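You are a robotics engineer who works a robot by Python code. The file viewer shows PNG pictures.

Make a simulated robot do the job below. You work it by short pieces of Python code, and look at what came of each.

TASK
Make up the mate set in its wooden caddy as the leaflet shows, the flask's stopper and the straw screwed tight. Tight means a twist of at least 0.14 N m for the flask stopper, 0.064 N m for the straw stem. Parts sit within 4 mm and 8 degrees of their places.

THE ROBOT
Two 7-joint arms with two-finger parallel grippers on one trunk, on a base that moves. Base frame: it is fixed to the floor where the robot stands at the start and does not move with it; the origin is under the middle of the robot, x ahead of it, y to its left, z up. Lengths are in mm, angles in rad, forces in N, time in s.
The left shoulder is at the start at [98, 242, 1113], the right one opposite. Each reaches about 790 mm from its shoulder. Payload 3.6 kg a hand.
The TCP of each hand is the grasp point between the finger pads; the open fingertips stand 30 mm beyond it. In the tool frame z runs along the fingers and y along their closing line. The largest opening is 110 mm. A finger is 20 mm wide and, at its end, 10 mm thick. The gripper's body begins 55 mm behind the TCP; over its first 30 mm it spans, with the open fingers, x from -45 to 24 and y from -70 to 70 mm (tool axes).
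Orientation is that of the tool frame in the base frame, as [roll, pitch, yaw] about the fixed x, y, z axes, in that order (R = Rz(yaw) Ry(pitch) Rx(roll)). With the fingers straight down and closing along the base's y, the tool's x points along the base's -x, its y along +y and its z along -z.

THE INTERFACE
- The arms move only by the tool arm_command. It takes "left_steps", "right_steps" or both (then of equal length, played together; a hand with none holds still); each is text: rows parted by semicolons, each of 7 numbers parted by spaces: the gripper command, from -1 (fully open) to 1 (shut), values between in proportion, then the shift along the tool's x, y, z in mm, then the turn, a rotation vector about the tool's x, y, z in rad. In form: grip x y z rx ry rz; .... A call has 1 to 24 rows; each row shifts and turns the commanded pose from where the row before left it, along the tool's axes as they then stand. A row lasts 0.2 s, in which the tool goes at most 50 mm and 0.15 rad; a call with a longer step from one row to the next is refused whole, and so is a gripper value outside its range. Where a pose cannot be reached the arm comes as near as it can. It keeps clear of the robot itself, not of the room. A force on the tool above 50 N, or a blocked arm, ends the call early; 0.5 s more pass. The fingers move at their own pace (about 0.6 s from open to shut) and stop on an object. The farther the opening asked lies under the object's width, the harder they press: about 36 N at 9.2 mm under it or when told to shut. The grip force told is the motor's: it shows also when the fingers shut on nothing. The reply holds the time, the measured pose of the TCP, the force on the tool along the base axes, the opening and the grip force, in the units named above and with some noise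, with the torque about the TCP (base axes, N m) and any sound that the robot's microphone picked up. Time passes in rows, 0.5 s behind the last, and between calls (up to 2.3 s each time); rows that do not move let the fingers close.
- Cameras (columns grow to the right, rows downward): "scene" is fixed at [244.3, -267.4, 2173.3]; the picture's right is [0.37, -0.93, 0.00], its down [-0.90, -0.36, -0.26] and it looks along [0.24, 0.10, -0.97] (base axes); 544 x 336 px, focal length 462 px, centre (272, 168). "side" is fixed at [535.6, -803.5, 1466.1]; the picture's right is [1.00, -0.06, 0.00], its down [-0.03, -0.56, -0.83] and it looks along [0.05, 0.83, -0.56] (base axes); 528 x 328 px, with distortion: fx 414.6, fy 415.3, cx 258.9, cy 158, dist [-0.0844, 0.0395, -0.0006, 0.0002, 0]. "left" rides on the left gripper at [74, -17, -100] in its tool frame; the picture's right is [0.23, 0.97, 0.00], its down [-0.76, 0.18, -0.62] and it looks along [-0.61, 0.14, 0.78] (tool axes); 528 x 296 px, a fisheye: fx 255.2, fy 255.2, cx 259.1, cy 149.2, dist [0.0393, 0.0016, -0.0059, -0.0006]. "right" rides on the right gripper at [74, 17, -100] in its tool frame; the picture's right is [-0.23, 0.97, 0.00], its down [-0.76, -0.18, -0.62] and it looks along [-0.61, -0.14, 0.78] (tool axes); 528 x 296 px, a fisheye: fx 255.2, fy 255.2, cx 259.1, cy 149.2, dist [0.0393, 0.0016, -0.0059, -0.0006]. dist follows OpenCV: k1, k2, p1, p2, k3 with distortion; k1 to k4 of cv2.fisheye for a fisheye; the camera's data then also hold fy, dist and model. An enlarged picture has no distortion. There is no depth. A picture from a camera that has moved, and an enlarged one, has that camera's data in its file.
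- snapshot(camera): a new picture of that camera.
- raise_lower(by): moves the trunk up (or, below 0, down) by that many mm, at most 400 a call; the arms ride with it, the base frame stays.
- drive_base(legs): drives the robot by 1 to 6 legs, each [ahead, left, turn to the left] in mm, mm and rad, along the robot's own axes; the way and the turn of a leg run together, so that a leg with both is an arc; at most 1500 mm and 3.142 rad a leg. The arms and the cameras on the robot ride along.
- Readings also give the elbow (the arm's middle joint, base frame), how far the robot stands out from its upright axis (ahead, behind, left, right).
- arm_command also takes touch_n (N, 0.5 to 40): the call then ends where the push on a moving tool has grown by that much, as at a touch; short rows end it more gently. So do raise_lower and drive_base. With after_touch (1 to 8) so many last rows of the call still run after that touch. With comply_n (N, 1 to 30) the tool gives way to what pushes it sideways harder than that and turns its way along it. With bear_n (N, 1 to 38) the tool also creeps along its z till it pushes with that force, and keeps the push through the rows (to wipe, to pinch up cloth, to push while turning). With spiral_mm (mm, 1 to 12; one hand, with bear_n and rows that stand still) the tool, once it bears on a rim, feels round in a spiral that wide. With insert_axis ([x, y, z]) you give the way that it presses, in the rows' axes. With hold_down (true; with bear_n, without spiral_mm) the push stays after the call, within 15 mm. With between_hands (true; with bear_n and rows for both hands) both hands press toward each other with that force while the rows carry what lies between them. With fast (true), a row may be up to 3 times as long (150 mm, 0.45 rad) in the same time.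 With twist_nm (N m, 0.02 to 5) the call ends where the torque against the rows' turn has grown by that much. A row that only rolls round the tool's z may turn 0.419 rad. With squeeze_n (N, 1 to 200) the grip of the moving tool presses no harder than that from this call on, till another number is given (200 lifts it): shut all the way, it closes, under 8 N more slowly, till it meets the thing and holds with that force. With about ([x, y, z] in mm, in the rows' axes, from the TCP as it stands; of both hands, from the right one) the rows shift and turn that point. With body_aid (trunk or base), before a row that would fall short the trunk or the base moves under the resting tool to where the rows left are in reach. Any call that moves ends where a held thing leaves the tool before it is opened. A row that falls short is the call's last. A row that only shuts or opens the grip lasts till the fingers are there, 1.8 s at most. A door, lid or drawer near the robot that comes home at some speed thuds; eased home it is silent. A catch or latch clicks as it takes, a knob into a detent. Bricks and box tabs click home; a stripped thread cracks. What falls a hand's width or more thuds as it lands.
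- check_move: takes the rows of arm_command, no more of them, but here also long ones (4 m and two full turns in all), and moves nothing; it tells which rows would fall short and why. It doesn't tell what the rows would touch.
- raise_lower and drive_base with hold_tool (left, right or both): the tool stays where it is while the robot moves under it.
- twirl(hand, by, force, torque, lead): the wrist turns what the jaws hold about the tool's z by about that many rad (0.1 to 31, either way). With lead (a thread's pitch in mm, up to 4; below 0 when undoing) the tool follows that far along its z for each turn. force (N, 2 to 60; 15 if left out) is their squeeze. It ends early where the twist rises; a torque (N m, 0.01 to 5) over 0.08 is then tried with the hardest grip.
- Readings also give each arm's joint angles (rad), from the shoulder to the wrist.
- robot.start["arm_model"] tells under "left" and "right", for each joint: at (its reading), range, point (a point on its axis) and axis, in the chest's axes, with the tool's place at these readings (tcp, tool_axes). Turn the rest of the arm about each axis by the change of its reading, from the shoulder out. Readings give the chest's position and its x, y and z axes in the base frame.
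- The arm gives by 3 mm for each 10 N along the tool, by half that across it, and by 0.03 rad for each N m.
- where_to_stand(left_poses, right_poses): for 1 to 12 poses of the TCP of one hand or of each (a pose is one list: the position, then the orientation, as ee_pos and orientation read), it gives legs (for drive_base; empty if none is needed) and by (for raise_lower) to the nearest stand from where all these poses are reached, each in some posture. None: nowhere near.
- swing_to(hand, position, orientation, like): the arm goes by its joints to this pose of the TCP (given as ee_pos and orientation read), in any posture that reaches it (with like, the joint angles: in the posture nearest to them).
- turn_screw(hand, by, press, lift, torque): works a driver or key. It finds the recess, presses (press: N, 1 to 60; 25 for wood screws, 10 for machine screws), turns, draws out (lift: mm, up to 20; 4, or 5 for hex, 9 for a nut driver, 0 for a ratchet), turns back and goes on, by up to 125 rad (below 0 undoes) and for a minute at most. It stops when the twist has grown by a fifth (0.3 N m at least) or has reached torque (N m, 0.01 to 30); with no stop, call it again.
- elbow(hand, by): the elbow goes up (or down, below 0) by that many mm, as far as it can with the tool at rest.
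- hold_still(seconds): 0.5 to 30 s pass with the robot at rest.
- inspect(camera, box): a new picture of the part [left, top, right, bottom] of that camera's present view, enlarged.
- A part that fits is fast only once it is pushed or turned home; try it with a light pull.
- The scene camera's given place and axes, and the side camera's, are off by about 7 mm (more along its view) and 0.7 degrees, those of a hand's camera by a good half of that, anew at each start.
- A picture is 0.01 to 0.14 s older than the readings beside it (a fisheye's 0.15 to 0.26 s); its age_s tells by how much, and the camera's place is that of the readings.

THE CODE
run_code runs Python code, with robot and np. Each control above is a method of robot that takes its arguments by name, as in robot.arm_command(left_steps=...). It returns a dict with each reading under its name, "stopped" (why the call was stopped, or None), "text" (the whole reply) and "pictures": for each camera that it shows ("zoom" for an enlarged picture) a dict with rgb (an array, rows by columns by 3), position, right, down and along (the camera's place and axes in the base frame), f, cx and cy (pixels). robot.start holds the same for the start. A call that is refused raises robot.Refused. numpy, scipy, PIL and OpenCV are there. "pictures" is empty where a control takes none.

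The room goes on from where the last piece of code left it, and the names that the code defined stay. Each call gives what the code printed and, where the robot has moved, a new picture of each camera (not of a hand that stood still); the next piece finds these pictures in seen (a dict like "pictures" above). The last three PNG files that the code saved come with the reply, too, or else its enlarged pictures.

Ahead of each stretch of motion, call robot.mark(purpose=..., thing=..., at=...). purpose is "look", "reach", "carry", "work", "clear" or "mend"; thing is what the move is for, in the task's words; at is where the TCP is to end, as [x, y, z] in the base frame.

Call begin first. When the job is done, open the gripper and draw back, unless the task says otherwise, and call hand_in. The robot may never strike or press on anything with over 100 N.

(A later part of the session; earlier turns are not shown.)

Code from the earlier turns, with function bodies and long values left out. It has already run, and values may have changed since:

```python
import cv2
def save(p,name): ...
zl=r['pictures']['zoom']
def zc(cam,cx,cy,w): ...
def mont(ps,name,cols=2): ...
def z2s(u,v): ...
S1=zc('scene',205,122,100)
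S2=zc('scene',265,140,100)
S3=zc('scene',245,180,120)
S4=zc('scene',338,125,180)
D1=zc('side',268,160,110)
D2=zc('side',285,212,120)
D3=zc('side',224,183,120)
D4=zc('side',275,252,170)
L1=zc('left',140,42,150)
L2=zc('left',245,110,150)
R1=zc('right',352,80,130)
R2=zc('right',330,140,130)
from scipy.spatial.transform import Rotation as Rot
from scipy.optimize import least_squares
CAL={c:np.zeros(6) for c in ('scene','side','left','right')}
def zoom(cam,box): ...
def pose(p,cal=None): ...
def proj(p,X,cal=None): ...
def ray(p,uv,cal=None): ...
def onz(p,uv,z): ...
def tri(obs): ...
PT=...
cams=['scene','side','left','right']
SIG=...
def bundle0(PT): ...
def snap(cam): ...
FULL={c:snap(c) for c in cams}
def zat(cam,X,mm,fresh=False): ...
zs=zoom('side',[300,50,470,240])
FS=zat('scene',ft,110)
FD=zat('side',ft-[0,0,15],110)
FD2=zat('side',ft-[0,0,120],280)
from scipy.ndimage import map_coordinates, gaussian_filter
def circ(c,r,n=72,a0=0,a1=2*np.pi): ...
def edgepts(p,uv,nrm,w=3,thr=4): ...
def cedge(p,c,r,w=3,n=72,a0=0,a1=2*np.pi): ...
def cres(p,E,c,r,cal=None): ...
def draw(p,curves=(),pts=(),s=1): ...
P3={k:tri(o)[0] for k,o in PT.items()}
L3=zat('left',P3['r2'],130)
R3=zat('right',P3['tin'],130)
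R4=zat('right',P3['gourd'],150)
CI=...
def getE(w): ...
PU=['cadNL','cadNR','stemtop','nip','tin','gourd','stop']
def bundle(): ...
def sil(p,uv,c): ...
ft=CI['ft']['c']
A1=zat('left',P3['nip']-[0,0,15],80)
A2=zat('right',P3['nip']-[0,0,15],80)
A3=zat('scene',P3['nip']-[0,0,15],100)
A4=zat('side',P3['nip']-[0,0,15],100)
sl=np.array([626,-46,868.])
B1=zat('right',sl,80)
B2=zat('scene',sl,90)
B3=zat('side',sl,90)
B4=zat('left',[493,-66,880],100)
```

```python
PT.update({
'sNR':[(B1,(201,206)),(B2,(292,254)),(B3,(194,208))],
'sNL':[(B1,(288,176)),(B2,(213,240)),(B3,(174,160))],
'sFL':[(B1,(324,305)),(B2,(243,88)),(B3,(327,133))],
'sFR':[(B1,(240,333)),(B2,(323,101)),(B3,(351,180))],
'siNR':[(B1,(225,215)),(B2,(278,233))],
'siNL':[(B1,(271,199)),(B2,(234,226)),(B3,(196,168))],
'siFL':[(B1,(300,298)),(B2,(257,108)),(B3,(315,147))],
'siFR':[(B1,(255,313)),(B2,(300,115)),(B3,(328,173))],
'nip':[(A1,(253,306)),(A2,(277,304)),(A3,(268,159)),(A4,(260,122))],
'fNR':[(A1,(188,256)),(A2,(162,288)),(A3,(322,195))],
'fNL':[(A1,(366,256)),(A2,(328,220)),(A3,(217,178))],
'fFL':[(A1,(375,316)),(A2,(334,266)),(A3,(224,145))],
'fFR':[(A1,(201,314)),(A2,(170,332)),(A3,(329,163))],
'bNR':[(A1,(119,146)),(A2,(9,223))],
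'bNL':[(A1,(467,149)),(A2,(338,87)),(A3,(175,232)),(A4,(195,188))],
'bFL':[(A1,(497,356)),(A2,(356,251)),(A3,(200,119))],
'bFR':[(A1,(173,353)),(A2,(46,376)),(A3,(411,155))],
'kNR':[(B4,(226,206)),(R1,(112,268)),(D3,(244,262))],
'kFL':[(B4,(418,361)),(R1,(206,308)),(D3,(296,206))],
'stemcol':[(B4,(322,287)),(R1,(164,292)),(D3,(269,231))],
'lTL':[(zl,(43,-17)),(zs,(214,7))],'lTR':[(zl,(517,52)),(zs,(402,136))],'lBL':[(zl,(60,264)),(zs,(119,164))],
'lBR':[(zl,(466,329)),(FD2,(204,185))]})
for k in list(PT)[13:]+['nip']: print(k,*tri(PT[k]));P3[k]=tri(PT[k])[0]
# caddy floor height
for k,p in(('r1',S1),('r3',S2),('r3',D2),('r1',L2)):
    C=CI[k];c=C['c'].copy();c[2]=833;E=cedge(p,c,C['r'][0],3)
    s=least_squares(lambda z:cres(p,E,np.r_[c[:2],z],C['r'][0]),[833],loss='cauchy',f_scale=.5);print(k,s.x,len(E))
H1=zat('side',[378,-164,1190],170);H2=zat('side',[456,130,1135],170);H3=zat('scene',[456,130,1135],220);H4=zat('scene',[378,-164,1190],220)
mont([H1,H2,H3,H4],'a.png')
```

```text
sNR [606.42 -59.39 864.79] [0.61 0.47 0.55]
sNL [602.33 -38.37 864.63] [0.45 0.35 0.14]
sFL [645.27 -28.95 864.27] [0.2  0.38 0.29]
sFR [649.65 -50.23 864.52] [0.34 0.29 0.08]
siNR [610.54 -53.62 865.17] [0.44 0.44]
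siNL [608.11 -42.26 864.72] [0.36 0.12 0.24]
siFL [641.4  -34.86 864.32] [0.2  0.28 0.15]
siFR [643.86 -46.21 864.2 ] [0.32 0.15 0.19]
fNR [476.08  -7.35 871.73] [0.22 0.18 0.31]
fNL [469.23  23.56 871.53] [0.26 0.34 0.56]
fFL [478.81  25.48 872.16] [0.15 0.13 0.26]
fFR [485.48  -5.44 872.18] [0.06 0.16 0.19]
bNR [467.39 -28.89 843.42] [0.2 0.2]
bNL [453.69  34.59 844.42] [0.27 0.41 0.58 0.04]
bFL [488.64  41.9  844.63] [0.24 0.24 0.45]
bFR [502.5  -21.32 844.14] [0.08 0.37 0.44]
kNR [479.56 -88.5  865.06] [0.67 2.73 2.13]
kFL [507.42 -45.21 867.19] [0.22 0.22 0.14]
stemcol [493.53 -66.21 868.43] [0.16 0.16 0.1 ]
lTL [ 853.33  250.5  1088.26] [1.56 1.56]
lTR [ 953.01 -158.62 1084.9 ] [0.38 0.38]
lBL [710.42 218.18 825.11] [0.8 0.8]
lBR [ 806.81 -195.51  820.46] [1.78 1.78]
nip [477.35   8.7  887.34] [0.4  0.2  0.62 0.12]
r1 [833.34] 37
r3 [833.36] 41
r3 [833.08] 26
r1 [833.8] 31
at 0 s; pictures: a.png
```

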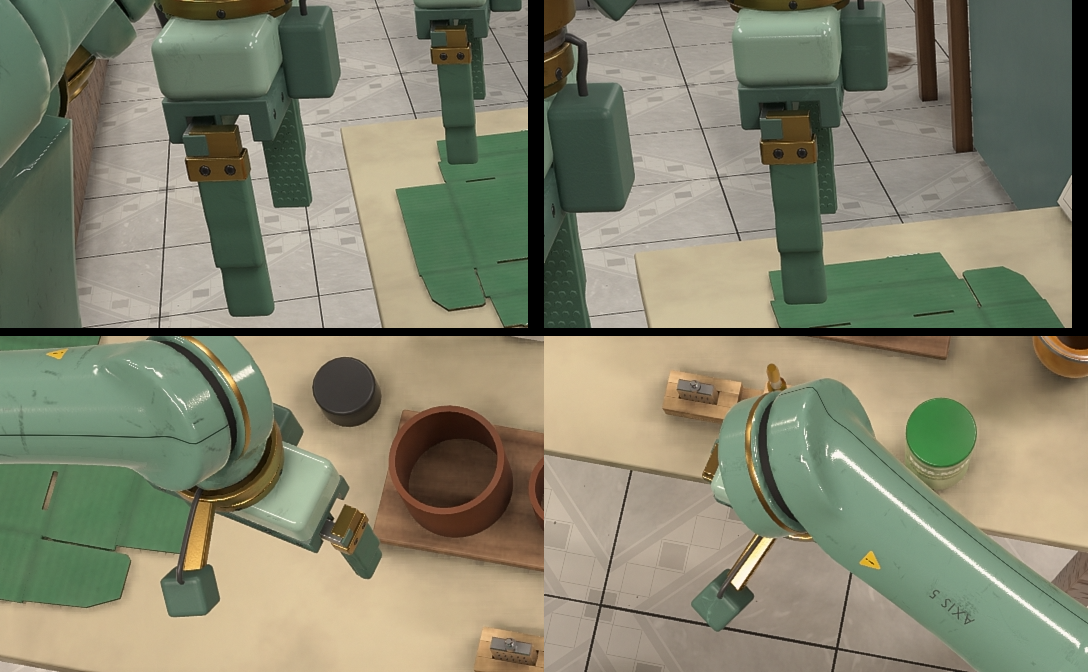

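```python
def TP(rd,h): return np.array(rd[h+'_ee_pos'],float),Rot.from_euler('xyz',rd[h+'_orientation']).as_matrix()
def seg(a,b,n=8): return np.linspace(np.array(a,float),np.array(b,float),n)
def fingers(rd,h,tip=30):
    o,R=TP(rd,h);w=rd[h+'_width']/2;out=[]
    for s in(1,-1):
        out+= [seg([-10,s*w,tip],[10,s*w,tip],5),seg([-10,s*w,tip],[-10,s*w,-20],11),seg([10,s*w,tip],[10,s*w,-20],11),seg([-10,s*(w+10),tip],[10,s*(w+10),tip],3)]
    return [o+c@R.T for c in out]
FG={}
for h in('left','right'):
    o,R=TP(FULL[h]['rd'],h)
    for s in(1,-1): FG[h,s]=zat(h,o+R@[0,55*s,18],60)
mont([draw(p,fingers(p['rd'],k[0])) for k,p in FG.items()],'a.png')
G1=zat('side',[378,-109,1150],80);G2=zat('side',[378,-219,1150],80);G3=zat('side',[456,130,1090],80);G4=zat('scene',[456,75,1090],80)
mont([draw(p,fingers(p['rd'],'left')+fingers(p['rd'],'right')) for p in(G1,G2,G3,G4)],'b.png')
```

```text
Traceback (most recent call last):
  File "code11", line 11, in <module>
    o,R=TP(FULL[h]['rd'],h)
        ~~^^^^^^^^^^^^^^^^^
  File "code11", line 2, in TP
    def TP(rd,h): return np.array(rd[h+'_ee_pos'],float),Rot.from_euler('xyz',rd[h+'_orientation']).as_matrix()
                                  ~~^^^^^^^^^^^^^
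KeyError: 'left_ee_pos'
at 0 s; pictures: none, as the robot has not moved
```

```python
print(FULL['left']['rd'])
RD=robot.start
FG={}
for h in('left','right'):
    o,R=TP(RD,h)
    print(h,(FULL[h]['position']-o)@R, R.T@pose(FULL[h],{h:np.zeros(6)})[1])
    for s in(1,-1): FG[h,s]=zat(h,o+R@[0,55*s,18],60)
mont([draw(p,fingers(RD,k[0])) for k,p in FG.items()],'a.png')
G1=zat('side',[378,-109,1150],80);G2=zat('side',[378,-219,1150],80);G3=zat('side',[456,130,1090],80);G4=zat('scene',[456,75,1090],80)
mont([draw(p,fingers(RD,'left')+fingers(RD,'right')) for p in(G1,G2,G3,G4)],'b.png')
for p in (L1,L2,L3,A1,R1,R2,R3,A2): print(p['position'],p['along']*100)
```

```text
{'stopped': None, 'taken': ''}
left [ 73.29 -15.9  -99.66] [[ 0.23 -0.76 -0.61]
 [ 0.97  0.18  0.14]
 [-0.   -0.62  0.78]]
right [ 76.19  15.89 -99.35] [[-0.23 -0.76 -0.61]
 [ 0.97 -0.18 -0.14]
 [-0.   -0.62  0.78]]
[ 382.8  114.4 1215.2] [ 60.62  14.09 -78.26]
[ 382.8  114.4 1215.2] [ 60.62  14.09 -78.26]
[ 382.8  114.4 1215.2] [ 60.62  14.09 -78.26]
[ 382.8  114.4 1215.2] [ 60.62  14.09 -78.26]
[ 301.8 -147.9 1269.3] [ 60.63 -14.23 -78.24]
[ 301.8 -147.9 1269.3] [ 60.63 -14.23 -78.24]
[ 301.8 -147.9 1269.3] [ 60.63 -14.23 -78.24]
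[ 301.8 -147.9 1269.3] [ 60.63 -14.23 -78.24]
at 0 s; pictures: a.png, b.png
```

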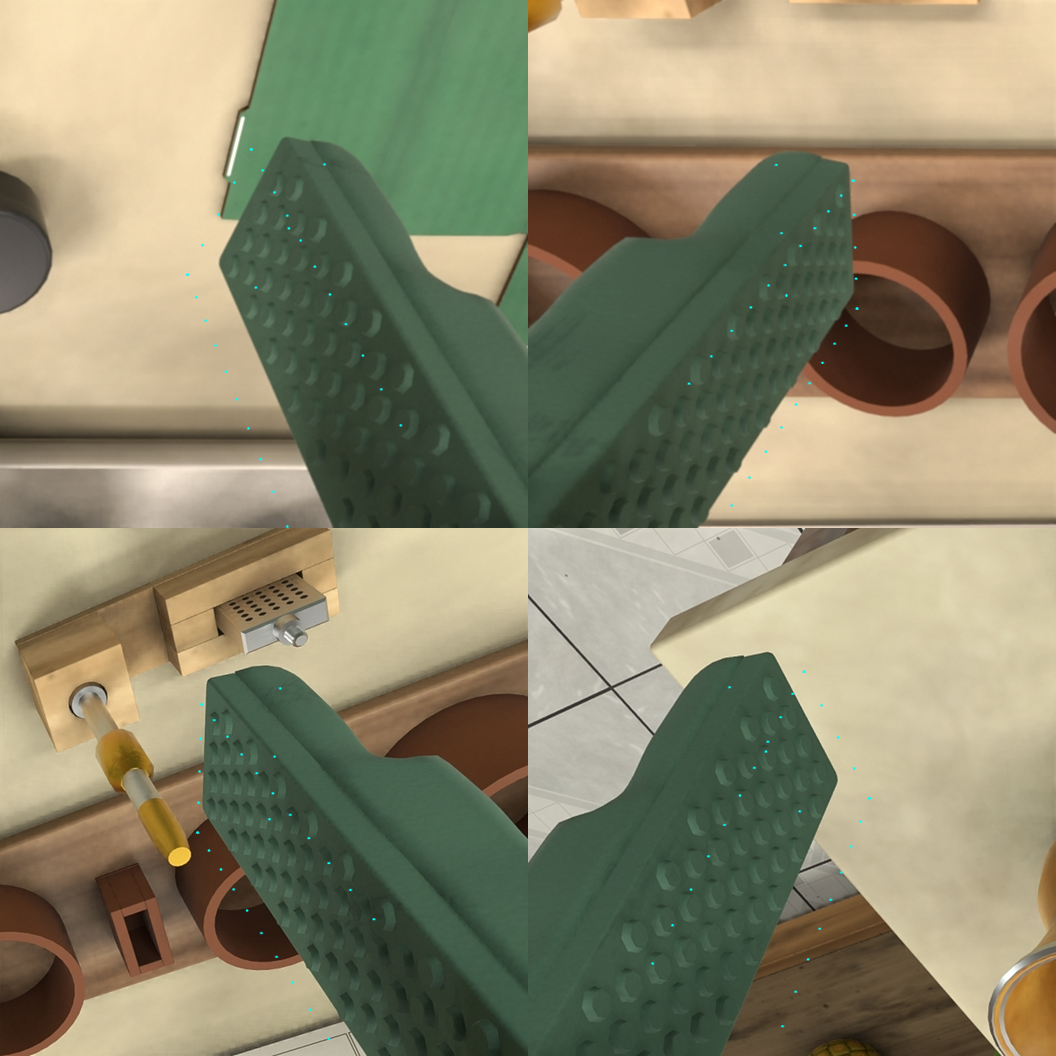

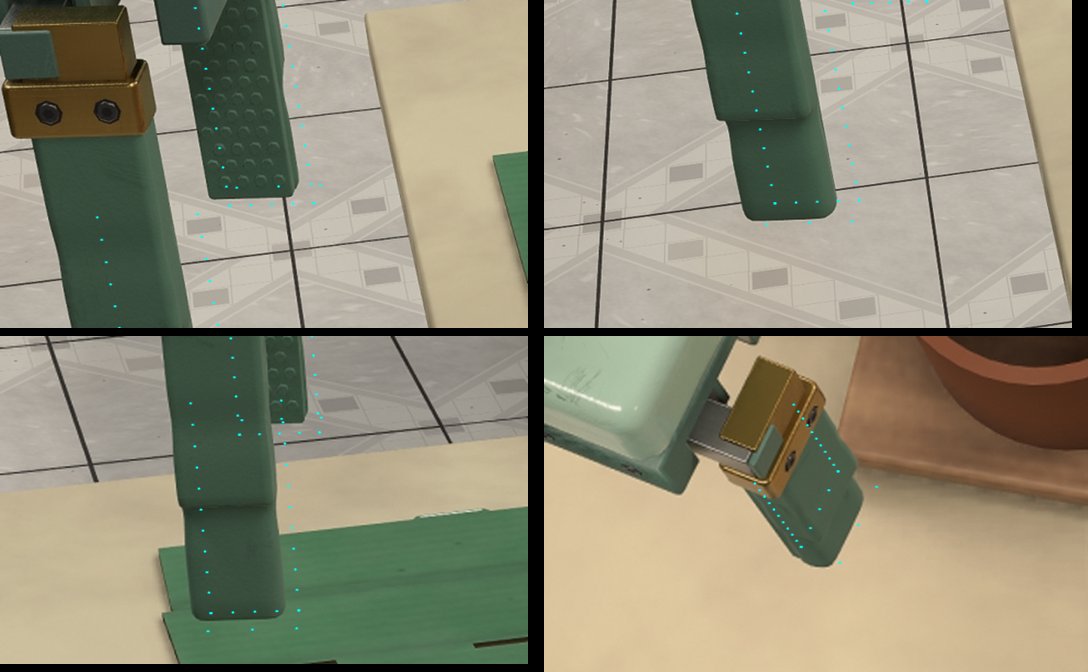

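```python
def nomR(h):
    s=1 if h=='left' else -1
    al=np.array([-0.6062,0.1410*s,0.7826]);al/=np.linalg.norm(al);ri=np.array([17*s,74,0.]);ri/=np.linalg.norm(ri);al-=ri*(ri@al);al/=np.linalg.norm(al)
    return np.array([74,-17*s,-100.]),np.array([ri,np.cross(al,ri),al]).T
def toolof(p):
    t,Rc=nomR(p['cam']);pose(p);R=p['R0']@Rc.T;return np.array(p['position'])-R@t,R
for h in('left','right'): o,R=toolof(FULL[h]);print(o,Rot.from_matrix(R).as_euler('xyz')*1000,np.array(RD[h+'_orientation'])*1000)
T0={h:toolof(FULL[h]) for h in('left','right')}
FO=[(FG['left',1],'left',1,1,(285,137)),(FG['left',1],'left',-1,1,(219,263)),(FG['left',-1],'left',1,-1,(321,163)),(FG['left',-1],'left',-1,-1,(325,298)),
(FG['right',1],'right',1,1,(207,151)),(FG['right',1],'right',-1,1,(203,283)),(FG['right',-1],'right',1,-1,(244,124)),(FG['right',-1],'right',-1,-1,(310,252)),
(G1,'right',1,1,(209,199)),(G1,'right',-1,1,(293,196)),(G3,'left',-1,1,(304,87))]
PU=['stemtop','nip','sNR','sNL','sFL','sFR','siNL','siFL','siFR','fNR','fNL','fFL','fFR','bNL','bFL','bFR','kFL','stemcol','lTR']
def bundle():
    ks=PU;X0=[tri(PT[k])[0] for k in ks]+[np.r_[C['c'],C['r']] for C in CI.values()]+[np.array([9.7,55.5,30])]
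    sp=np.cumsum([24]+[len(x) for x in X0])
    def f(x,pr=False):
        cal={c:x[6*i:6*i+6]*SIG[c] for i,c in enumerate(cams)};r=[x[:24]*0.25]*16
        xs=np.split(x,sp)[1:-1]
        for k,X in zip(ks,xs):
            for p,uv in PT[k]: r.append((proj(p,X,cal)[0]-uv)/1.5)
        for C,X in zip(CI.values(),xs[len(ks):]):
            for p,i,E in C['E']:
                if len(E): r.append(cres(p,E,X[:3],X[3+i],cal)/1.5)
        g=xs[-1];r.append((g-[9.7,55.5,30])/[.5,1,.7])
        for p,h,sx,sy,uv in FO:
            o,R=T0[h];e=proj(p,o+R@(g*[sx,sy,1]),cal)[0]-uv;r+=[e/(2 if p['cam']==h else 3.5)/3]*9
            if pr: print(p['cam'],e,end='; ')
        return np.concatenate(r)
    s=least_squares(f,np.concatenate([CAL[c]/SIG[c] for c in cams]+X0),loss='soft_l1',f_scale=.6,max_nfev=60)
    f(s.x,True);print()
    for i,c in enumerate(cams): CAL[c]=s.x[6*i:6*i+6]*SIG[c];print(c,s.x[6*i:6*i+6])
    xs=np.split(s.x,sp)[1:-1];print(xs[-1])
    for k in PT: P3[k]=tri(PT[k])[0]
    for k,X in zip(ks,xs): P3[k]=X
    for k in P3: print(k,P3[k],tri(PT[k])[1])
    for (k,C),X in zip(CI.items(),xs[len(ks):]): C['c']=X[:3];C['r']=list(X[3:]);print(k,X,[round(float(np.median(abs(cres(p,E,X[:3],X[3+i])))),2) for p,i,E in C['E'] if len(E)])
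getE(1.5);bundle()
mont([draw(p,fingers(RD,'left')+fingers(RD,'right')) for p in(G1,G2,G3,G4)],'b.png')
```

```text
[ 456.76  131.58 1115.2 ] [-3141.01     0.12 -3138.35] [-3141.     1.  3141.]
[ 375.76 -165.26 1169.33] [-3141.01     0.32  3137.49] [-3140.    -1. -3141.]
left [-0.68 -1.47]; left [-0.55  0.14]; left [-0.12  3.43]; left [ 1.08 -1.28]; right [1.02 0.24]; right [0.27 0.36]; right [-1.71 -0.84]; right [0.42 0.07]; side [1.2  0.05]; side [0.58 0.4 ]; side [-0.43 -1.82]; 
scene [-0.21  0.56  0.04 -0.72  0.19 -0.5 ]
side [ 0.14  0.05  0.27  0.5  -0.28  1.  ]
left [ 0.78  1.08  0.83 -0.33 -1.03  2.14]
right [-0.75  0.35  1.24  0.27 -1.18 -0.93]
[ 9.9  56.27 29.95]
cadFL [639.79 183.61 826.75] [0.02 0.02]
cadNL [527.3  159.67 828.24] [1.16 1.16]
cadNR [ 600.69 -182.72  826.14] [0.76 0.97 0.87 2.27]
stop [635.18 231.97 844.89] [0.91 1.07 1.22]
r1 [595.83 112.71 887.93] [0.76 0.78 1.4 ]
r2 [616.4   13.77 874.2 ] [0.12 0.12]
r3 [ 645.54 -119.64  869.8 ] [0.55 0.09 0.62]
slotNR [609.91 -61.27 862.46] [0.81 0.59 0.7 ]
slotFR [654.06 -50.6  862.53] [1.37 1.12 2.26]
stemtop [496.51 -67.24 989.83] [1.27 0.15 0.54 0.87]
nip [480.82   8.36 884.35] [0.37 0.16 0.5  0.18]
tin [ 512.64 -209.71  928.36] [0.36 0.36]
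gourd [ 659.14 -284.53  930.1 ] [0.55 0.55]
sNR [610.12 -60.64 861.73] [0.53 0.43 0.52]
sNL [605.96 -39.52 861.63] [0.37 0.3  0.1 ]
sFL [649.13 -30.18 861.28] [0.14 0.35 0.3 ]
sFR [653.4  -51.61 861.56] [0.29 0.26 0.06]
siNR [614.2  -54.82 862.08] [0.38 0.38]
siNL [611.75 -43.42 861.76] [0.29 0.08 0.21]
siFL [645.22 -36.12 861.34] [0.16 0.26 0.14]
siFR [647.61 -47.54 861.25] [0.27 0.12 0.16]
fNR [479.39  -7.83 868.79] [0.24 0.13 0.17]
fNL [472.78  23.27 868.45] [0.21 0.22 0.41]
fFL [482.29  25.08 869.1 ] [0.13 0.02 0.12]
fFR [488.79  -5.97 869.26] [0.07 0.13 0.06]
bNR [470.56 -29.59 840.26] [0.24 0.24]
bNL [457.08  34.4  841.28] [0.22 0.25 0.43 0.06]
bFL [492.33  41.55 841.32] [0.18 0.15 0.31]
bFR [505.75 -21.92 841.25] [0.05 0.29 0.32]
kNR [482.57 -89.41 862.14] [0.68 2.83 2.22]
kFL [510.64 -46.01 864.12] [0.21 0.23 0.21]
stemcol [496.58 -67.14 865.55] [0.15 0.11 0.13]
lTL [ 858.95  249.54 1085.92] [1.6 1.6]
lTR [ 957.37 -161.32 1082.68] [0.33 0.33]
lBL [715.44 217.22 822.12] [0.74 0.74]
lBR [ 810.44 -198.19  817.71] [1.76 1.76]
r1 [595.99 113.18 890.33  40.26  45.42] [0.12, 0.14, 0.09, 0.1, 0.11, 0.13]
r2 [616.8   14.69 875.36  30.22  35.39] [0.12, 0.12, 0.09, 0.11, 0.08, 0.13, 0.2, 0.16]
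r3 [ 645.38 -120.15  872.21   38.27   43.45] [0.13, 0.15, 0.11, 0.09, 0.1, 0.13, 0.1, 0.12]
ft [ 819.05 -273.79 1045.86   16.03] [0.09, 0.11]
at 0 s; pictures: b.png
```

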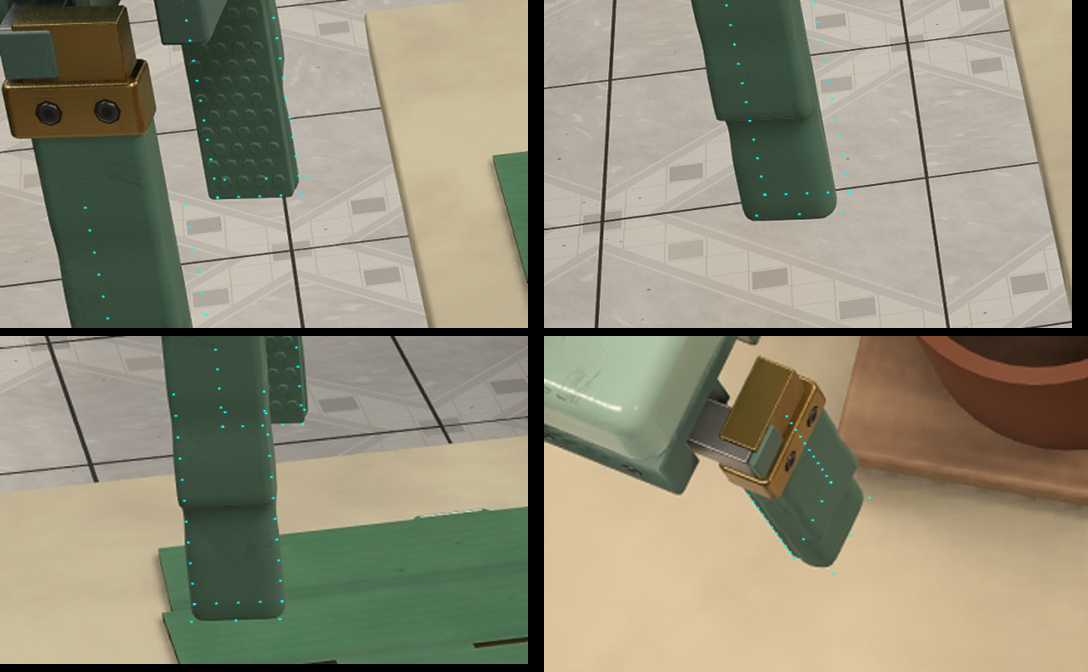

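```python
from scipy.interpolate import CubicSpline
ST=dict(robot.start)
CMD={h:((TP(RD,h)[0]+T0[h][0])/2,np.diag([-1.,1,-1])) for h in('left','right')}
GR={'left':-1.,'right':-1.}
def gw(w): return float(np.clip(1-2*w/110,-1,1))
def Rdown(yaw): return Rot.from_euler('z',yaw).as_matrix()@np.diag([-1.,1,-1])
def Rside(yaw,th,up=True):
    z=np.array([np.cos(th)*np.cos(yaw),np.cos(th)*np.sin(yaw),-np.sin(th)]);x=np.array([np.sin(th)*np.cos(yaw),np.sin(th)*np.sin(yaw),np.cos(th)])*(1 if up else -1)
    return np.array([x,np.cross(z,x),z]).T
def plan(h,wps,v=40,w=0.135,n=None,start=None,g0=None,smooth=0.9):
    """wps: (pos,R,grip); corners rounded, eased ends"""
    p,R=start or CMD[h];g=GR[h] if g0 is None else g0
    P=[np.array(p,float)];Q=[Rot.from_matrix(R).as_quat()];G=[g];K=20
    for p2,R2,g2 in wps:
        p2=np.array(p2,float);R2=R if R2 is None else R2;g2=g if g2 is None else g2
        rv=Rot.from_matrix(R.T@R2).as_rotvec();m=max(1,int(np.ceil(K*max(np.linalg.norm(p2-p)/v,np.linalg.norm(rv)/w))))
        for t in np.arange(1,m+1)/m:
            q=Rot.from_matrix(R@Rot.from_rotvec(rv*t).as_matrix()).as_quat()
            P.append(p+(p2-p)*t);Q.append(q if q@Q[-1]>0 else -q);G.append(g+(g2-g)*t)
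        p,R,g=p2,R2,g2
    A=np.c_[np.array(P),np.array(Q),G];L=len(A)-1
    if smooth and len(wps)>1:
        pad=np.pad(A,((200,200),(0,0)),mode='reflect',reflect_type='odd');A=gaussian_filter(pad,(smooth*K*0.6,0))[200:-200]
    if n is None: n=int(np.ceil(L/K+(1 if L>1.5*K else 0)))
    sp=np.ones(n)
    if n>=3: sp[0]=sp[-1]=0.5
    s=np.cumsum(sp)/sp.sum()*L
    B=np.array([np.interp(s,np.arange(L+1),A[:,j]) for j in range(8)]).T
    return [(b[:3],Rot.from_quat(b[3:7]).as_matrix(),float(np.clip(b[7],-1,1))) for b in B]
def rows(h,path,start=None):
    p,R=start or CMD[h];out=[]
    for p2,R2,g in path:
        d=R.T@(p2-p);rv=Rot.from_matrix(R.T@R2).as_rotvec()
        out.append('%.4f %.3f %.3f %.3f %.5f %.5f %.5f'%(g,*d,*rv));p,R=p2,R2
    return '; '.join(out)
LOG=[]
def rep(r,h,full=False):
    global ST
    ST=r;LOG.append({k:v for k,v in r.items() if k!='pictures'})
    p,R=TP(r,h)
    print('t',r['t'],'stop:',r['stopped'],'| pos',p,'err',p-CMD[h][0],'rot mrad',Rot.from_matrix(R@CMD[h][1].T).as_rotvec()*1000,'F',r[h+'_wrist_force'],'M',r[h+'_moment'],'w',r[h+'_width'],r[h+'_grasp_force'],'q',r[h+'_joint angles'],'elb',r[h+'_elbow'])
    if h in r['pictures']:
        q=r['pictures'][h];q['cam']=h;o,Rc=toolof(q);print('   cam-derived err',o-CMD[h][0],Rot.from_matrix(Rc@CMD[h][1].T).as_rotvec()*1000)
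    ex=[l for l in r['text'].split('\n') if not l.startswith(('left_','right_','t:','trunk','robot x','stands','chest'))]
    if ex or full: print('   ',r['text'] if full else ex)
def run(h,path,**kw):
    k=int(np.ceil(len(path)/24));m=int(np.ceil(len(path)/k))
    for i in range(0,len(path),m):
        part=path[i:i+m]
        r=robot.arm_command(**{h+'_steps':rows(h,part)},**kw)
        CMD[h]=(part[-1][0].copy(),part[-1][1].copy());GR[h]=part[-1][2];rep(r,h)
        if r['stopped']: CMD[h]=TP(r,h);break
    return r
def still(path,n,g=None): return path+[(path[-1][0],path[-1][1],path[-1][2] if g is None else g)]*n
def chk(h,wps):
    r=robot.check_move(**{h+'_steps':rows(h,[(np.array(p,float),R,-1 if g is None else g) for p,R,g in wps])});print(r['text'])
AM=robot.start['arm_model']
def fk(h,q,rd=None):
    rd=rd or ST;m=AM[h];R=np.eye(3);t=np.zeros(3);pts=[]
    for a,p,d in zip(m['axis'],m['point'],np.array(q)-m['at']):
        p=np.array(p);pts.append(R@p+t);Rj=Rot.from_rotvec(np.array(a)/np.linalg.norm(a)*d).as_matrix();t=t+R@(p-Rj@p);R=R@Rj
    C=np.array(rd['chest axes']).T;c=np.array(rd['chest position'])
    return c+C@(R@m['tcp']+t),C@R@np.array(m['tool_axes']).T,c+np.array(pts)@C.T
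def track(h,path,every=3):
    q=np.array(ST[h+'_joint angles']);lo,hi=np.array(AM[h]['range']).T
    for i,(p,R,g) in enumerate(path):
        q0=q.copy()
        def f(q):
            a,B,_=fk(h,q);return np.r_[a-p,300*Rot.from_matrix(B@R.T).as_rotvec(),2*(q-q0)]
        s=least_squares(f,np.clip(q,lo+.03,hi-.03),bounds=(lo+.02,hi-.02));q=s.x
        if i%every==0 or i==len(path)-1: print(i,p,q,'err %.1f'%np.linalg.norm(s.fun[:6]),fk(h,q)[2][3])
print(fk('right',ST['right_joint angles']))
d2r=np.pi/180
Rg=Rside(3*d2r,15*d2r);ft=CI['ft']['c'];pg=np.r_[ft[:2],968]-8*Rg[:,2];pre=pg-95*Rg[:,2]
for sgn in(1,-1):
    Rm=Rside(0,55*d2r,False)@Rot.from_rotvec([0,0,sgn*np.pi/2]).as_matrix()
    W=[((560,-240,1130),Rm,-1),(pre,Rg,-1),(pg,Rg,-1)]
    Rp=Rside(28*d2r,15*d2r);pp=np.r_[CI['r1']['c'][:2],980]-8*Rp[:,2]
    W+=[(pg+[0,0,100],Rg,1),(pp+[0,0,85],Rp,1),(pp,Rp,1)]
    chk('right',W);track('right',plan('right',W),5)
for u in [(283,90),(335,97),(340,60),(333,8)]:
    o,d=ray(H1,u);print([o+d*(y-o[1])/d[1]-T0['right'][0] for y in(-185,-190)])
print([onz(G4,u,z)-T0['left'][0] for u,z in [((137,158),1170),((190,45),1185)]])
```

```text
(array([ 377.47, -164.95, 1171.15]), array([[-1.,  0., -0.],
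       [ 0.,  1.,  0.],
       [ 0.,  0., -1.]]), array([[  98.18, -173.6 , 1113.9 ],
       [  98.18, -241.6 , 1113.9 ],
       [ 150.14, -304.03, 1160.38],
       [ 285.94, -427.91, 1281.87],
       [ 329.27, -350.17, 1319.68],
       [ 377.51, -165.03, 1361.19],
       [ 377.44, -165.  , 1306.19]]))
right hand would fall short: row 2, 3, 4, 5, 6 (row 2: joint 5 at its end (1 is at the shoulder); short by 39.0 mm and 0.314 rad; another posture of the arm reaches the last pose; with body_aid the robot looks for a place from which the rows are in reach)
0 [ 384.22 -167.62 1168.02] [ 2.51  0.75 -1.57  1.97 -1.68  2.21 -2.56] err 0.0 [ 285.76 -432.43 1276.92]
5 [ 458.12 -198.05 1152.04] [ 2.39  0.88 -1.55  1.97 -1.87  2.   -1.98] err 0.0 [ 280.59 -463.58 1238.92]
10 [ 532.02 -228.48 1136.05] [ 2.27  0.92 -1.54  1.95 -2.15  1.84 -1.36] err 0.0 [ 286.17 -472.16 1212.3 ]
15 [ 600.2  -249.82 1095.93] [ 1.98  0.99 -1.42  1.93 -2.35  1.51 -0.69] err 0.0 [ 290.06 -485.76 1155.67]
20 [ 664.89 -265.61 1041.11] [ 1.58  1.   -1.25  1.86 -2.67  1.07  0.11] err 0.0 [ 288.94 -488.26 1083.16]
25 [ 749.24 -277.38  986.88] [ 1.31  0.76 -1.    1.44 -2.84  0.73  0.58] err 31.9 [ 320.69 -438.89 1015.19]
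30 [ 795.11 -246.18 1069.19] [ 1.75  0.65 -1.48  1.29 -2.84  0.73  0.91] err 0.0 [ 363.19 -408.57 1105.54]
35 [ 695.72  -74.5  1068.51] [ 2.26  0.42 -2.14  1.66 -2.84  0.83  1.53] err 24.9 [ 368.46 -345.68 1233.47]
40 [ 597.73   94.77 1063.77] [ 2.58 -0.17 -2.38  1.75 -2.84  0.87  2.17] err 21.6 [ 325.8  -167.52 1316.1 ]
43 [589.17 109.55 982.07] [ 2.49 -0.38 -2.48  1.67 -2.84  0.92  2.3 ] err 43.9 [ 328.87 -108.9  1279.3 ]
right hand would fall short: row 1, 2, 3, 4, 5, 6 (row 1: joint 7 at its end (1 is at the shoulder); short by 156.0 mm and 1.292 rad; another posture of the arm reaches the last pose; with body_aid the robot looks for a place from which the rows are in reach)
0 [ 384.13 -167.59 1168.04] [ 2.53  0.73 -1.6   1.97 -1.7   2.23 -2.7 ] err 0.0 [ 285.66 -427.13 1283.04]
5 [ 457.11 -197.63 1152.25] [ 2.92  0.6  -2.2   2.11 -1.57  1.54 -2.98] err 52.9 [ 228.61 -398.91 1351.43]
10 [ 530.08 -227.68 1136.47] [ 2.95  0.47 -2.55  2.22 -1.98  0.96 -2.98] err 101.7 [ 234.93 -368.49 1365.66]
15 [ 596.37 -248.88 1099.18] [ 2.78  0.37 -2.55  2.23 -2.57  1.06 -2.98] err 146.5 [ 282.22 -337.76 1348.56]
20 [ 658.   -263.93 1046.95] [ 2.95 -0.21 -2.55  2.42 -2.57  1.24 -2.98] err 242.6 [ 241.36 -159.74 1380.32]
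25 [ 725.08 -277.91  994.8 ] [ 2.95 -0.38 -2.55  2.49 -2.75  1.32 -2.98] err 360.3 [ 234.11 -110.24 1363.8 ]
30 [ 807.37 -267.34 1060.86] [ 2.95 -0.38 -2.55  2.34 -2.75  1.28 -2.98] err 419.0 [ 234.11 -110.24 1363.8 ]
35 [ 713.56 -105.31 1068.75] [ 2.95 -0.38 -2.55  2.11 -2.84  0.92 -2.98] err 285.0 [ 234.11 -110.24 1363.8 ]
40 [ 615.1    64.75 1067.36] [ 2.95 -0.38 -2.55  1.76 -2.84  0.3  -2.98] err 173.3 [ 234.11 -110.24 1363.8 ]
44 [589.17 109.55 982.07] [ 2.95 -0.38 -2.55  1.83 -2.84  0.26 -2.98] err 190.5 [ 234.11 -110.24 1363.8 ]
[array([ 22.96, -19.74,  66.29]), array([ 24.08, -24.74,  68.15])]
[array([ 46.74, -19.74,  62.09]), array([ 47.66, -24.74,  63.98])]
[array([ 51.51, -19.74,  80.02]), array([ 52.4 , -24.74,  81.77])]
[array([ 51.63, -19.74, 104.48]), array([ 52.52, -24.74, 106.03])]
[array([-22.72, -54.31,  54.8 ]), array([  1.54, -59.  ,  69.8 ])]
at 0 s; pictures: scene, side
```

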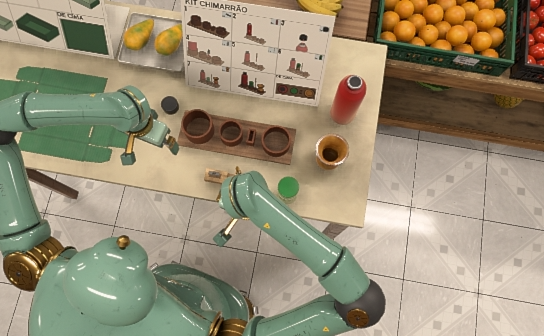

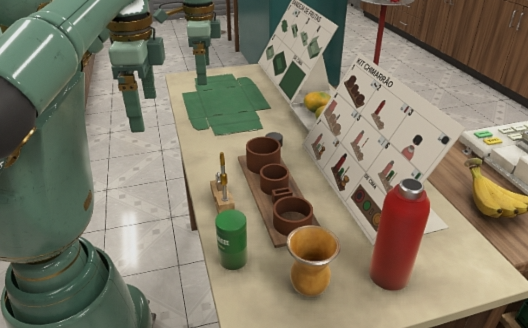

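```python
rng=np.random.default_rng(0)
def rotm(a,t):
    K=np.array([[0,-a[2],a[1]],[a[2],0,-a[0]],[-a[1],a[0],0]]);return np.eye(3)+np.sin(t)*K+(1-np.cos(t))*K@K
AX={h:np.array(AM[h]['axis'])/np.linalg.norm(AM[h]['axis'],axis=1)[:,None] for h in AM};PO={h:np.array(AM[h]['point']) for h in AM}
def fkj(h,q):
    m=AM[h];R=np.array(ST['chest axes']).T;t=np.array(ST['chest position'],float);pts=[];ax=[]
    for a,p,d in zip(AX[h],PO[h],np.array(q)-m['at']):
        pts.append(R@p+t);ax.append(R@a);Rj=rotm(a,d);t=t+R@(p-Rj@p);R=R@Rj
    e=R@m['tcp']+t;pts=np.array(pts);ax=np.array(ax)
    return e,R@np.array(m['tool_axes']).T,pts,np.r_[np.cross(ax,e-pts).T,300*ax.T]
def ik(h,p,R,q0,reg=1.):
    lo,hi=np.array(AM[h]['range']).T
    def f(q):
        a,B,_,_=fkj(h,q);return np.r_[a-p,300*Rot.from_matrix(B@R.T).as_rotvec(),reg*(q-q0)]
    s=least_squares(f,np.clip(q0,lo+.03,hi-.03),jac=lambda q:np.r_[fkj(h,q)[3],reg*np.eye(7)],bounds=(lo+.02,hi-.02),max_nfev=40)
    return s.x,np.linalg.norm(s.fun[:6])
def sols(h,p,R,n=40):
    lo,hi=np.array(AM[h]['range']).T;out=[]
    for i in range(n):
        q,e=ik(h,p,R,rng.uniform(lo,hi))
        if e<2 and all(np.linalg.norm(q-o)>.7 for o in out): out.append(q)
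    for q in sorted(out,key=lambda q:(np.sign(q[5]),q[2])): print('  ',q,fkj(h,q)[2][3],'margin %.2f'%np.min(np.r_[q-lo,hi-q]))
for up,th in((True,15),(False,30)):
    Rg=Rside(3*d2r,th*d2r,up);Rp=Rside(28*d2r,th*d2r,up)
    print(up,'pick');sols('right',np.r_[ft[:2],970]-8*Rg[:,2],Rg)
    print(up,'place');sols('right',np.r_[CI['r1']['c'][:2],982]-8*Rp[:,2],Rp)
```

```text
True pick
   [ 1.83  0.58 -1.99  1.12  0.22 -0.5  -1.19] [ 374.46 -389.41 1112.71] margin 0.57
   [ 1.26  0.49 -0.81  1.12  0.45 -0.64 -2.32] [ 353.9  -369.9   986.12] margin 0.68
   [ 1.1  -0.05  0.24  1.12  0.38 -0.82  2.98] [ 356.03 -233.31  936.07] margin 0.02
   [ 1.33 -0.38  1.    1.12  0.21 -0.86  2.33] [ 373.41 -148.27  996.77] margin 0.02
   [ 1.98 -0.32  2.35  1.12 -0.07 -0.74  1.23] [ 399.32 -163.83 1152.06] margin 0.08
   [ 1.9  -0.38  2.14  1.12  2.71  0.77 -2.13] [ 396.83 -148.22 1130.5 ] margin 0.02
True place
   [ 2.32 -0.19 -2.41  1.75  0.55 -1.13 -0.34] [ 370.21 -162.54 1247.81] margin 0.16
   [ 1.92  0.09 -1.97  1.75  0.5  -1.26 -0.9 ] [ 410.03 -243.42 1144.41] margin 0.49
   [ 1.37  0.15 -1.38  1.75  0.37 -1.32 -1.55] [ 385.83 -260.03  991.03] margin 0.55
   [ 0.89 -0.08 -0.86  1.75  0.2  -1.26 -2.21] [ 306.23 -193.58  884.58] margin 0.32
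   [ 1.43  0.16 -1.44  1.75  2.79  1.31  0.92] [ 391.78 -262.63 1006.51] margin 0.07
   [ 0.94 -0.05 -0.91  1.75  2.65  1.27  0.29] [ 315.77 -203.18  891.73] margin 0.21
   [ 0.64 -0.36 -0.58  1.75  2.6   1.17 -0.2 ] [ 238.73 -116.12  863.55] margin 0.04
False pick
   [ 1.87  0.54 -1.91  1.01  1.12 -0.55  1.09] [ 380.18 -377.69 1125.56] margin 0.65
   [ 1.55  0.54 -1.23  1.01  0.97 -0.81  0.82] [ 374.56 -377.77 1056.87] margin 0.94
   [ 1.31  0.36 -0.58  1.01  0.75 -1.02  0.54] [ 372.66 -337.52  997.13] margin 0.76
   [ 1.22  0.03  0.11  1.01  0.4  -1.15  0.13] [ 376.89 -252.97  971.17] margin 0.43
   [ 1.37 -0.28  0.78  1.01  0.01 -1.11 -0.32] [ 385.62 -176.24 1007.65] margin 0.12
   [ 1.88 -0.38  1.95  1.01 -0.62 -0.76 -1.07] [ 397.59 -150.68 1130.36] margin 0.02
   [ 1.96  0.5  -2.13  1.01 -2.22  0.45 -2.18] [ 382.59 -368.83 1147.17] margin 0.43
   [ 1.39  0.45 -0.84  1.01 -2.79  0.94 -2.98] [ 372.91 -358.58 1018.95] margin 0.02
   [ 1.42 -0.32  0.92  1.01  2.49  1.08  2.14] [ 387.51 -165.67 1020.59] margin 0.08
   [ 2.09 -0.23  2.48  1.01  2.01  0.51  1.43] [ 399.13 -187.07 1182.04] margin 0.08
False place
   [ 2.42 -0.19 -2.38  1.69  0.81 -0.75  2.44] [ 355.21 -162.86 1274.89] margin 0.19
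   [ 1.85  0.12 -1.74  1.69  0.89 -1.23  1.81] [ 411.01 -250.85 1129.15] margin 0.52
   [ 0.83 -0.36 -0.59  1.69  0.35 -1.61  0.67] [ 281.59 -115.74  893.22] margin 0.04
   [ 2.36 -0.14 -2.31  1.69 -2.72  0.8  -1.22] [ 366.06 -177.91 1263.45] margin 0.14
   [ 2.01  0.08 -1.92  1.69 -2.84  1.12 -1.8 ] [ 405.86 -238.99 1173.11] margin 0.02
   [ 1.16 -0.03 -0.98  1.69  2.84  1.6  -2.92] [ 358.64 -206.97  943.2 ] margin 0.02
   [ 0.81 -0.38 -0.57  1.69  2.52  1.61  2.82] [ 277.79 -110.92  892.9 ] margin 0.02
at 0 s; pictures: none, as the robot has not moved
```

```python
def track(h,path,every=3,q=None):
    q=np.array(ST[h+'_joint angles']) if q is None else q
    for i,(p,R,g) in enumerate(path):
        q,e=ik(h,p,R,q)
        if i%every==0 or i==len(path)-1: print(i,p,q,'err %.1f'%e,fkj(h,q)[2][3])
    return q
Rg=Rside(3*d2r,15*d2r);pg=np.r_[ft[:2],966]-10*Rg[:,2];pre=pg-105*Rg[:,2]+[0,0,20]
qp,e=ik('right',pre,Rg,np.array([1.6,.7,-1.4,1.5,.35,-.6,-1.7]));print(pre,qp,e)
q0=np.array(ST['right_joint angles'])
for t in np.linspace(0,1,11):
    a,B,pts,_=fkj('right',q0+(qp-q0)*t);print(a,B[:,2],'cam',a+B@[83,19,-112],'elb',pts[3])
# stopper
S5=zat('scene',P3['stop'],90);D5=zat('side',P3['stop'],90);L5=zat('left',P3['stop']-[0,0,10],90)
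c=P3['stop'].copy();c[2]=844
mont([draw(p,[circ(c,25.3),circ(np.r_[c[:2],818],25.3)]) for p in(S5,D5,L5)],'a.png',3)
W=[(np.r_[c[:2],920],Rdown(.7),gw(78)),(np.r_[c[:2],854],Rdown(.7),gw(78)),((600,270,1120),Rdown(.7),1),((596,113,1082),Rdown(.7),1)]
chk('left',W);track('left',plan('left',W),4)
```

```text
[ 708.12 -279.61 1015.76] [ 1.56  0.93 -1.41  1.74  0.47 -0.91 -1.6 ] 0.003478692950818445
[ 377.47 -164.95 1171.15] [-0.  0. -1.] cam [ 294.51 -145.96 1283.18] elb [ 285.94 -427.91 1281.87]
[ 391.43 -129.08 1157.83] [-0.06  0.24 -0.97] cam [ 314.76 -142.24 1275.05] elb [ 297.85 -432.96 1261.17]
[ 404.26  -90.99 1156.75] [-0.12  0.5  -0.86] cam [ 335.43 -134.97 1271.31] elb [ 307.47 -437.94 1239.7 ]
[ 422.9   -58.07 1168.55] [-0.14  0.74 -0.66] cam [ 359.58 -127.97 1272.94] elb [ 314.75 -442.84 1217.72]
[ 453.64  -37.57 1188.32] [-0.08  0.91 -0.41] cam [ 390.46 -125.59 1278.07] elb [ 319.68 -447.67 1195.47]
[ 499.12  -35.14 1206.68] [ 0.07  0.98 -0.16] cam [ 429.77 -131.69 1281.94] elb [ 322.27 -452.41 1173.23]
[ 556.44  -53.59 1212.62] [0.3  0.95 0.04] cam [ 476.25 -148.67 1278.37] elb [ 322.58 -457.08 1151.23]
[ 617.28  -92.25 1197.12] [0.56 0.82 0.13] cam [ 525.36 -176.87 1261.81] elb [ 320.67 -461.66 1129.71]
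[ 669.97 -147.16 1156.32] [0.79 0.6  0.1 ] cam [ 570.38 -214.45 1229.44] elb [ 316.65 -466.15 1108.91]
[ 702.91 -212.01 1092.96] [ 0.94  0.33 -0.04] cam [ 604.4  -257.93 1182.29] elb [ 310.64 -470.56 1089.04]
[ 708.12 -279.61 1015.76] [ 0.96  0.05 -0.26] cam [ 622.54 -303.12 1124.92] elb [ 302.78 -474.87 1070.28]
every row is in reach
0 [ 468.81  137.87 1101.91] [ 2.36  0.59 -1.73  1.78  2.73 -2.01  1.88] err 0.0 [ 332.68  391.1  1258.52]
4 [567.47 193.67 994.03] [ 2.1   0.6  -1.82  1.51  2.41 -1.84  1.89] err 0.0 [ 360.23  395.61 1190.5 ]
8 [634.77 232.32 876.11] [ 1.84  0.5  -1.85  1.12  2.21 -1.63  1.79] err 0.0 [ 384.95  367.96 1120.51]
12 [617.07 251.55 990.91] [ 2.07  0.59 -1.85  1.23  2.42 -1.86  1.9 ] err 0.0 [ 364.21  392.37 1182.83]
16 [ 599.53  244.47 1112.55] [ 2.31  0.53 -1.88  1.15  2.73 -2.14  2.02] err 0.0 [ 347.94  376.35 1246.98]
20 [ 596.  113. 1082.] [ 2.25  0.28 -1.87  1.13  2.69 -1.99  2.15] err 0.0 [ 377.28  300.44 1243.74]
at 0 s; pictures: scene, side, a.png
```

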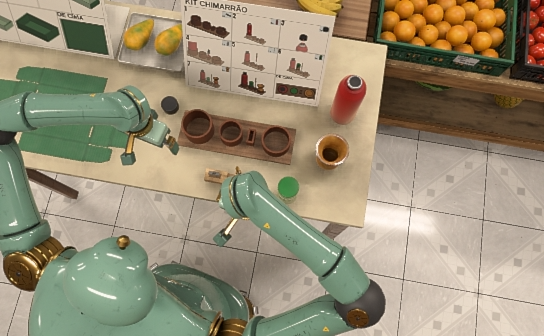

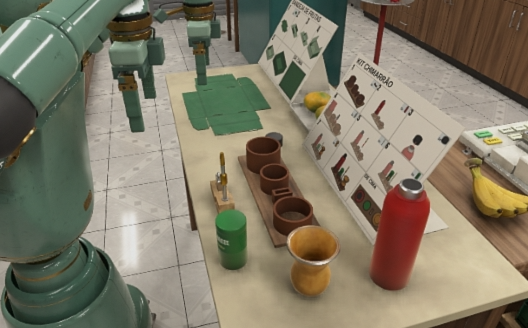

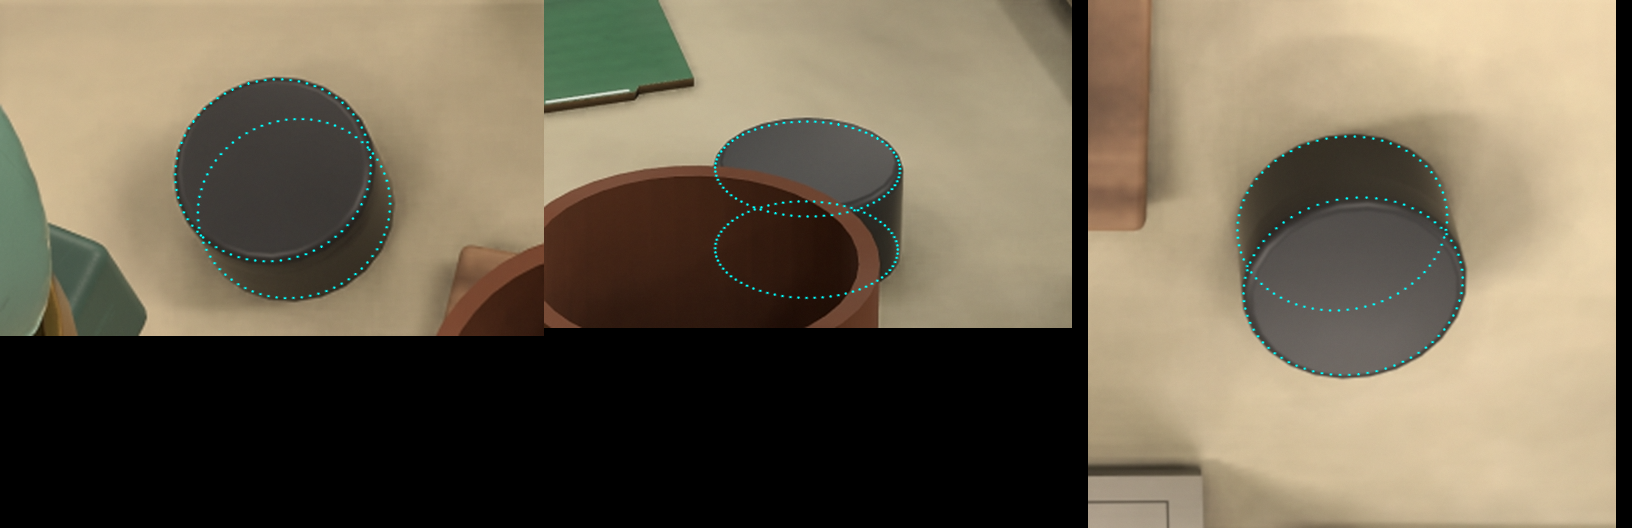

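```python
sp=np.array([635.4,232.]);YL=1.2
robot.mark(purpose='reach',thing='flask stopper',at=[635.4,232,855])
r=run('left',plan('left',[(np.r_[sp,945],Rdown(YL),gw(76)),(np.r_[sp,900],Rdown(YL),gw(76))]))
print(r['text'])
L6=zat('left',np.r_[sp,835],100,True);D6=zat('side',np.r_[sp,860],130)
mont([draw(p,[circ(np.r_[sp,845],25.8),circ(np.r_[sp,817.5],25.8)]+fingers(r,'left')) for p in(L6,D6)],'a.png')
```

```text
t 3.2 stop: None | pos [634.7 233.3 898.8] err [-0.7  1.3 -1.2] rot mrad [ 3.51 -2.   -1.41] F [0.1, 0.4, 0.5] M [0.03, -0.01, 0.02] w 77.1 0.1 q [1.957, 0.49, -1.983, 1.141, 2.318, -1.593, 2.26] elb [383.0, 362.9, 1150.5]
    ["left joints allow a turn about the tool's z of: [5.585, -1.047]"]
t: 3.2
left_ee_pos: [634.7, 233.3, 898.8]
left_orientation: [-3.141, 0.004, -1.943]
left_wrist_force: [0.1, 0.4, 0.5]
left_moment: [0.03, -0.01, 0.02]
left_width: 77.1
left_grasp_force: 0.1
left_joint angles: [1.957, 0.49, -1.983, 1.141, 2.318, -1.593, 2.26]
left_elbow: [383.0, 362.9, 1150.5]
right_ee_pos: [377.7, -163.5, 1170.1]
right_orientation: [-3.14, -0.002, -3.141]
right_wrist_force: [0.6, 0.1, 0.4]
right_moment: [0.03, 0.01, 0.0]
right_width: 109.8
right_grasp_force: 0.0
right_joint angles: [2.52, 0.728, -1.578, 1.97, -1.667, 2.234, -2.621]
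right_elbow: [283.1, -428.6, 1281.0]
left joints allow a turn about the tool's z of: [5.585, -1.047]
trunk travel left (down, up): [-230.0, 533.0]
robot x, y, heading: [2.1, 0.3, -0.002]
stands out: [695.0, 270.0, 441.0, 489.0]
chest position: [79.4, 0.1, 1117.9]
chest axes: [[0.9761, 0.0, -0.2175], [0.0, 1.0, 0.0], [0.2175, 0.0, 0.9761]]
at 3 s; pictures: scene, left, side, a.png
```

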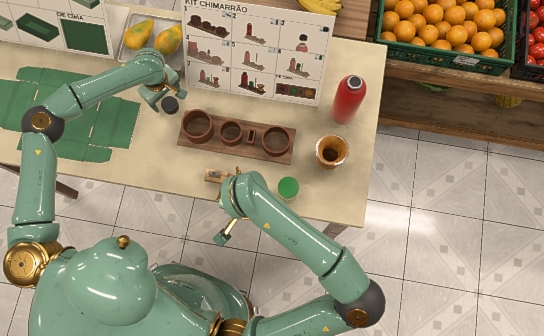

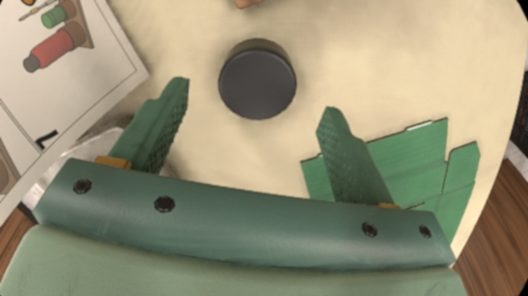

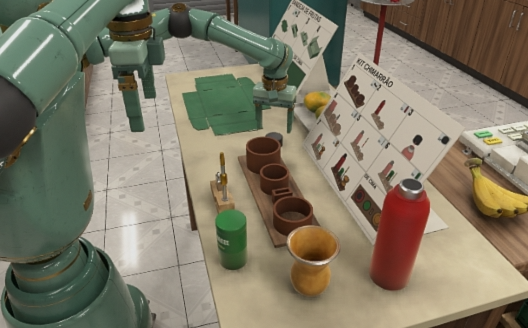

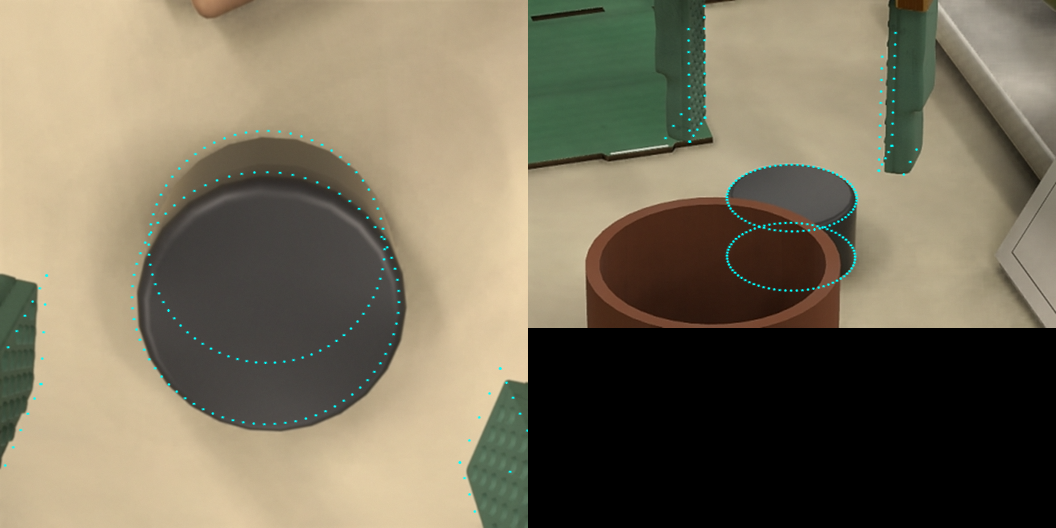

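```python
o,R=toolof(L6);print(o,Rot.from_matrix(R@CMD['left'][1].T).as_rotvec()*1000)
a=YL+np.pi # direction of the camera
Et=cedge(L6,np.r_[sp+[0,1.3],845],25.8,6,40,a+1.5,a+2*np.pi-1.5);Eb=cedge(L6,np.r_[sp+[0,1.3],817.5],25.8,6,30,a-.8,a+1.2)
s=least_squares(lambda x:np.r_[cres(L6,Et,np.r_[x[:2],x[2]],x[4]),cres(L6,Eb,np.r_[x[:2],x[3]],x[4]),(x[4]-25.8)*30,(x[2]-845)*2,(x[3]-817.5)*2],np.r_[sp,845,817.5,25.8],loss='soft_l1');print(s.x,(np.r_[s.x[:2],835]-o)@R)
```

```text
[634.94 234.24 900.39] [ 4.9  -2.11  1.89]
[634.45 233.28 845.92 817.77  25.82] [ 1.42  0.12 65.39]
at 3 s; pictures: none, as the robot has not moved
```

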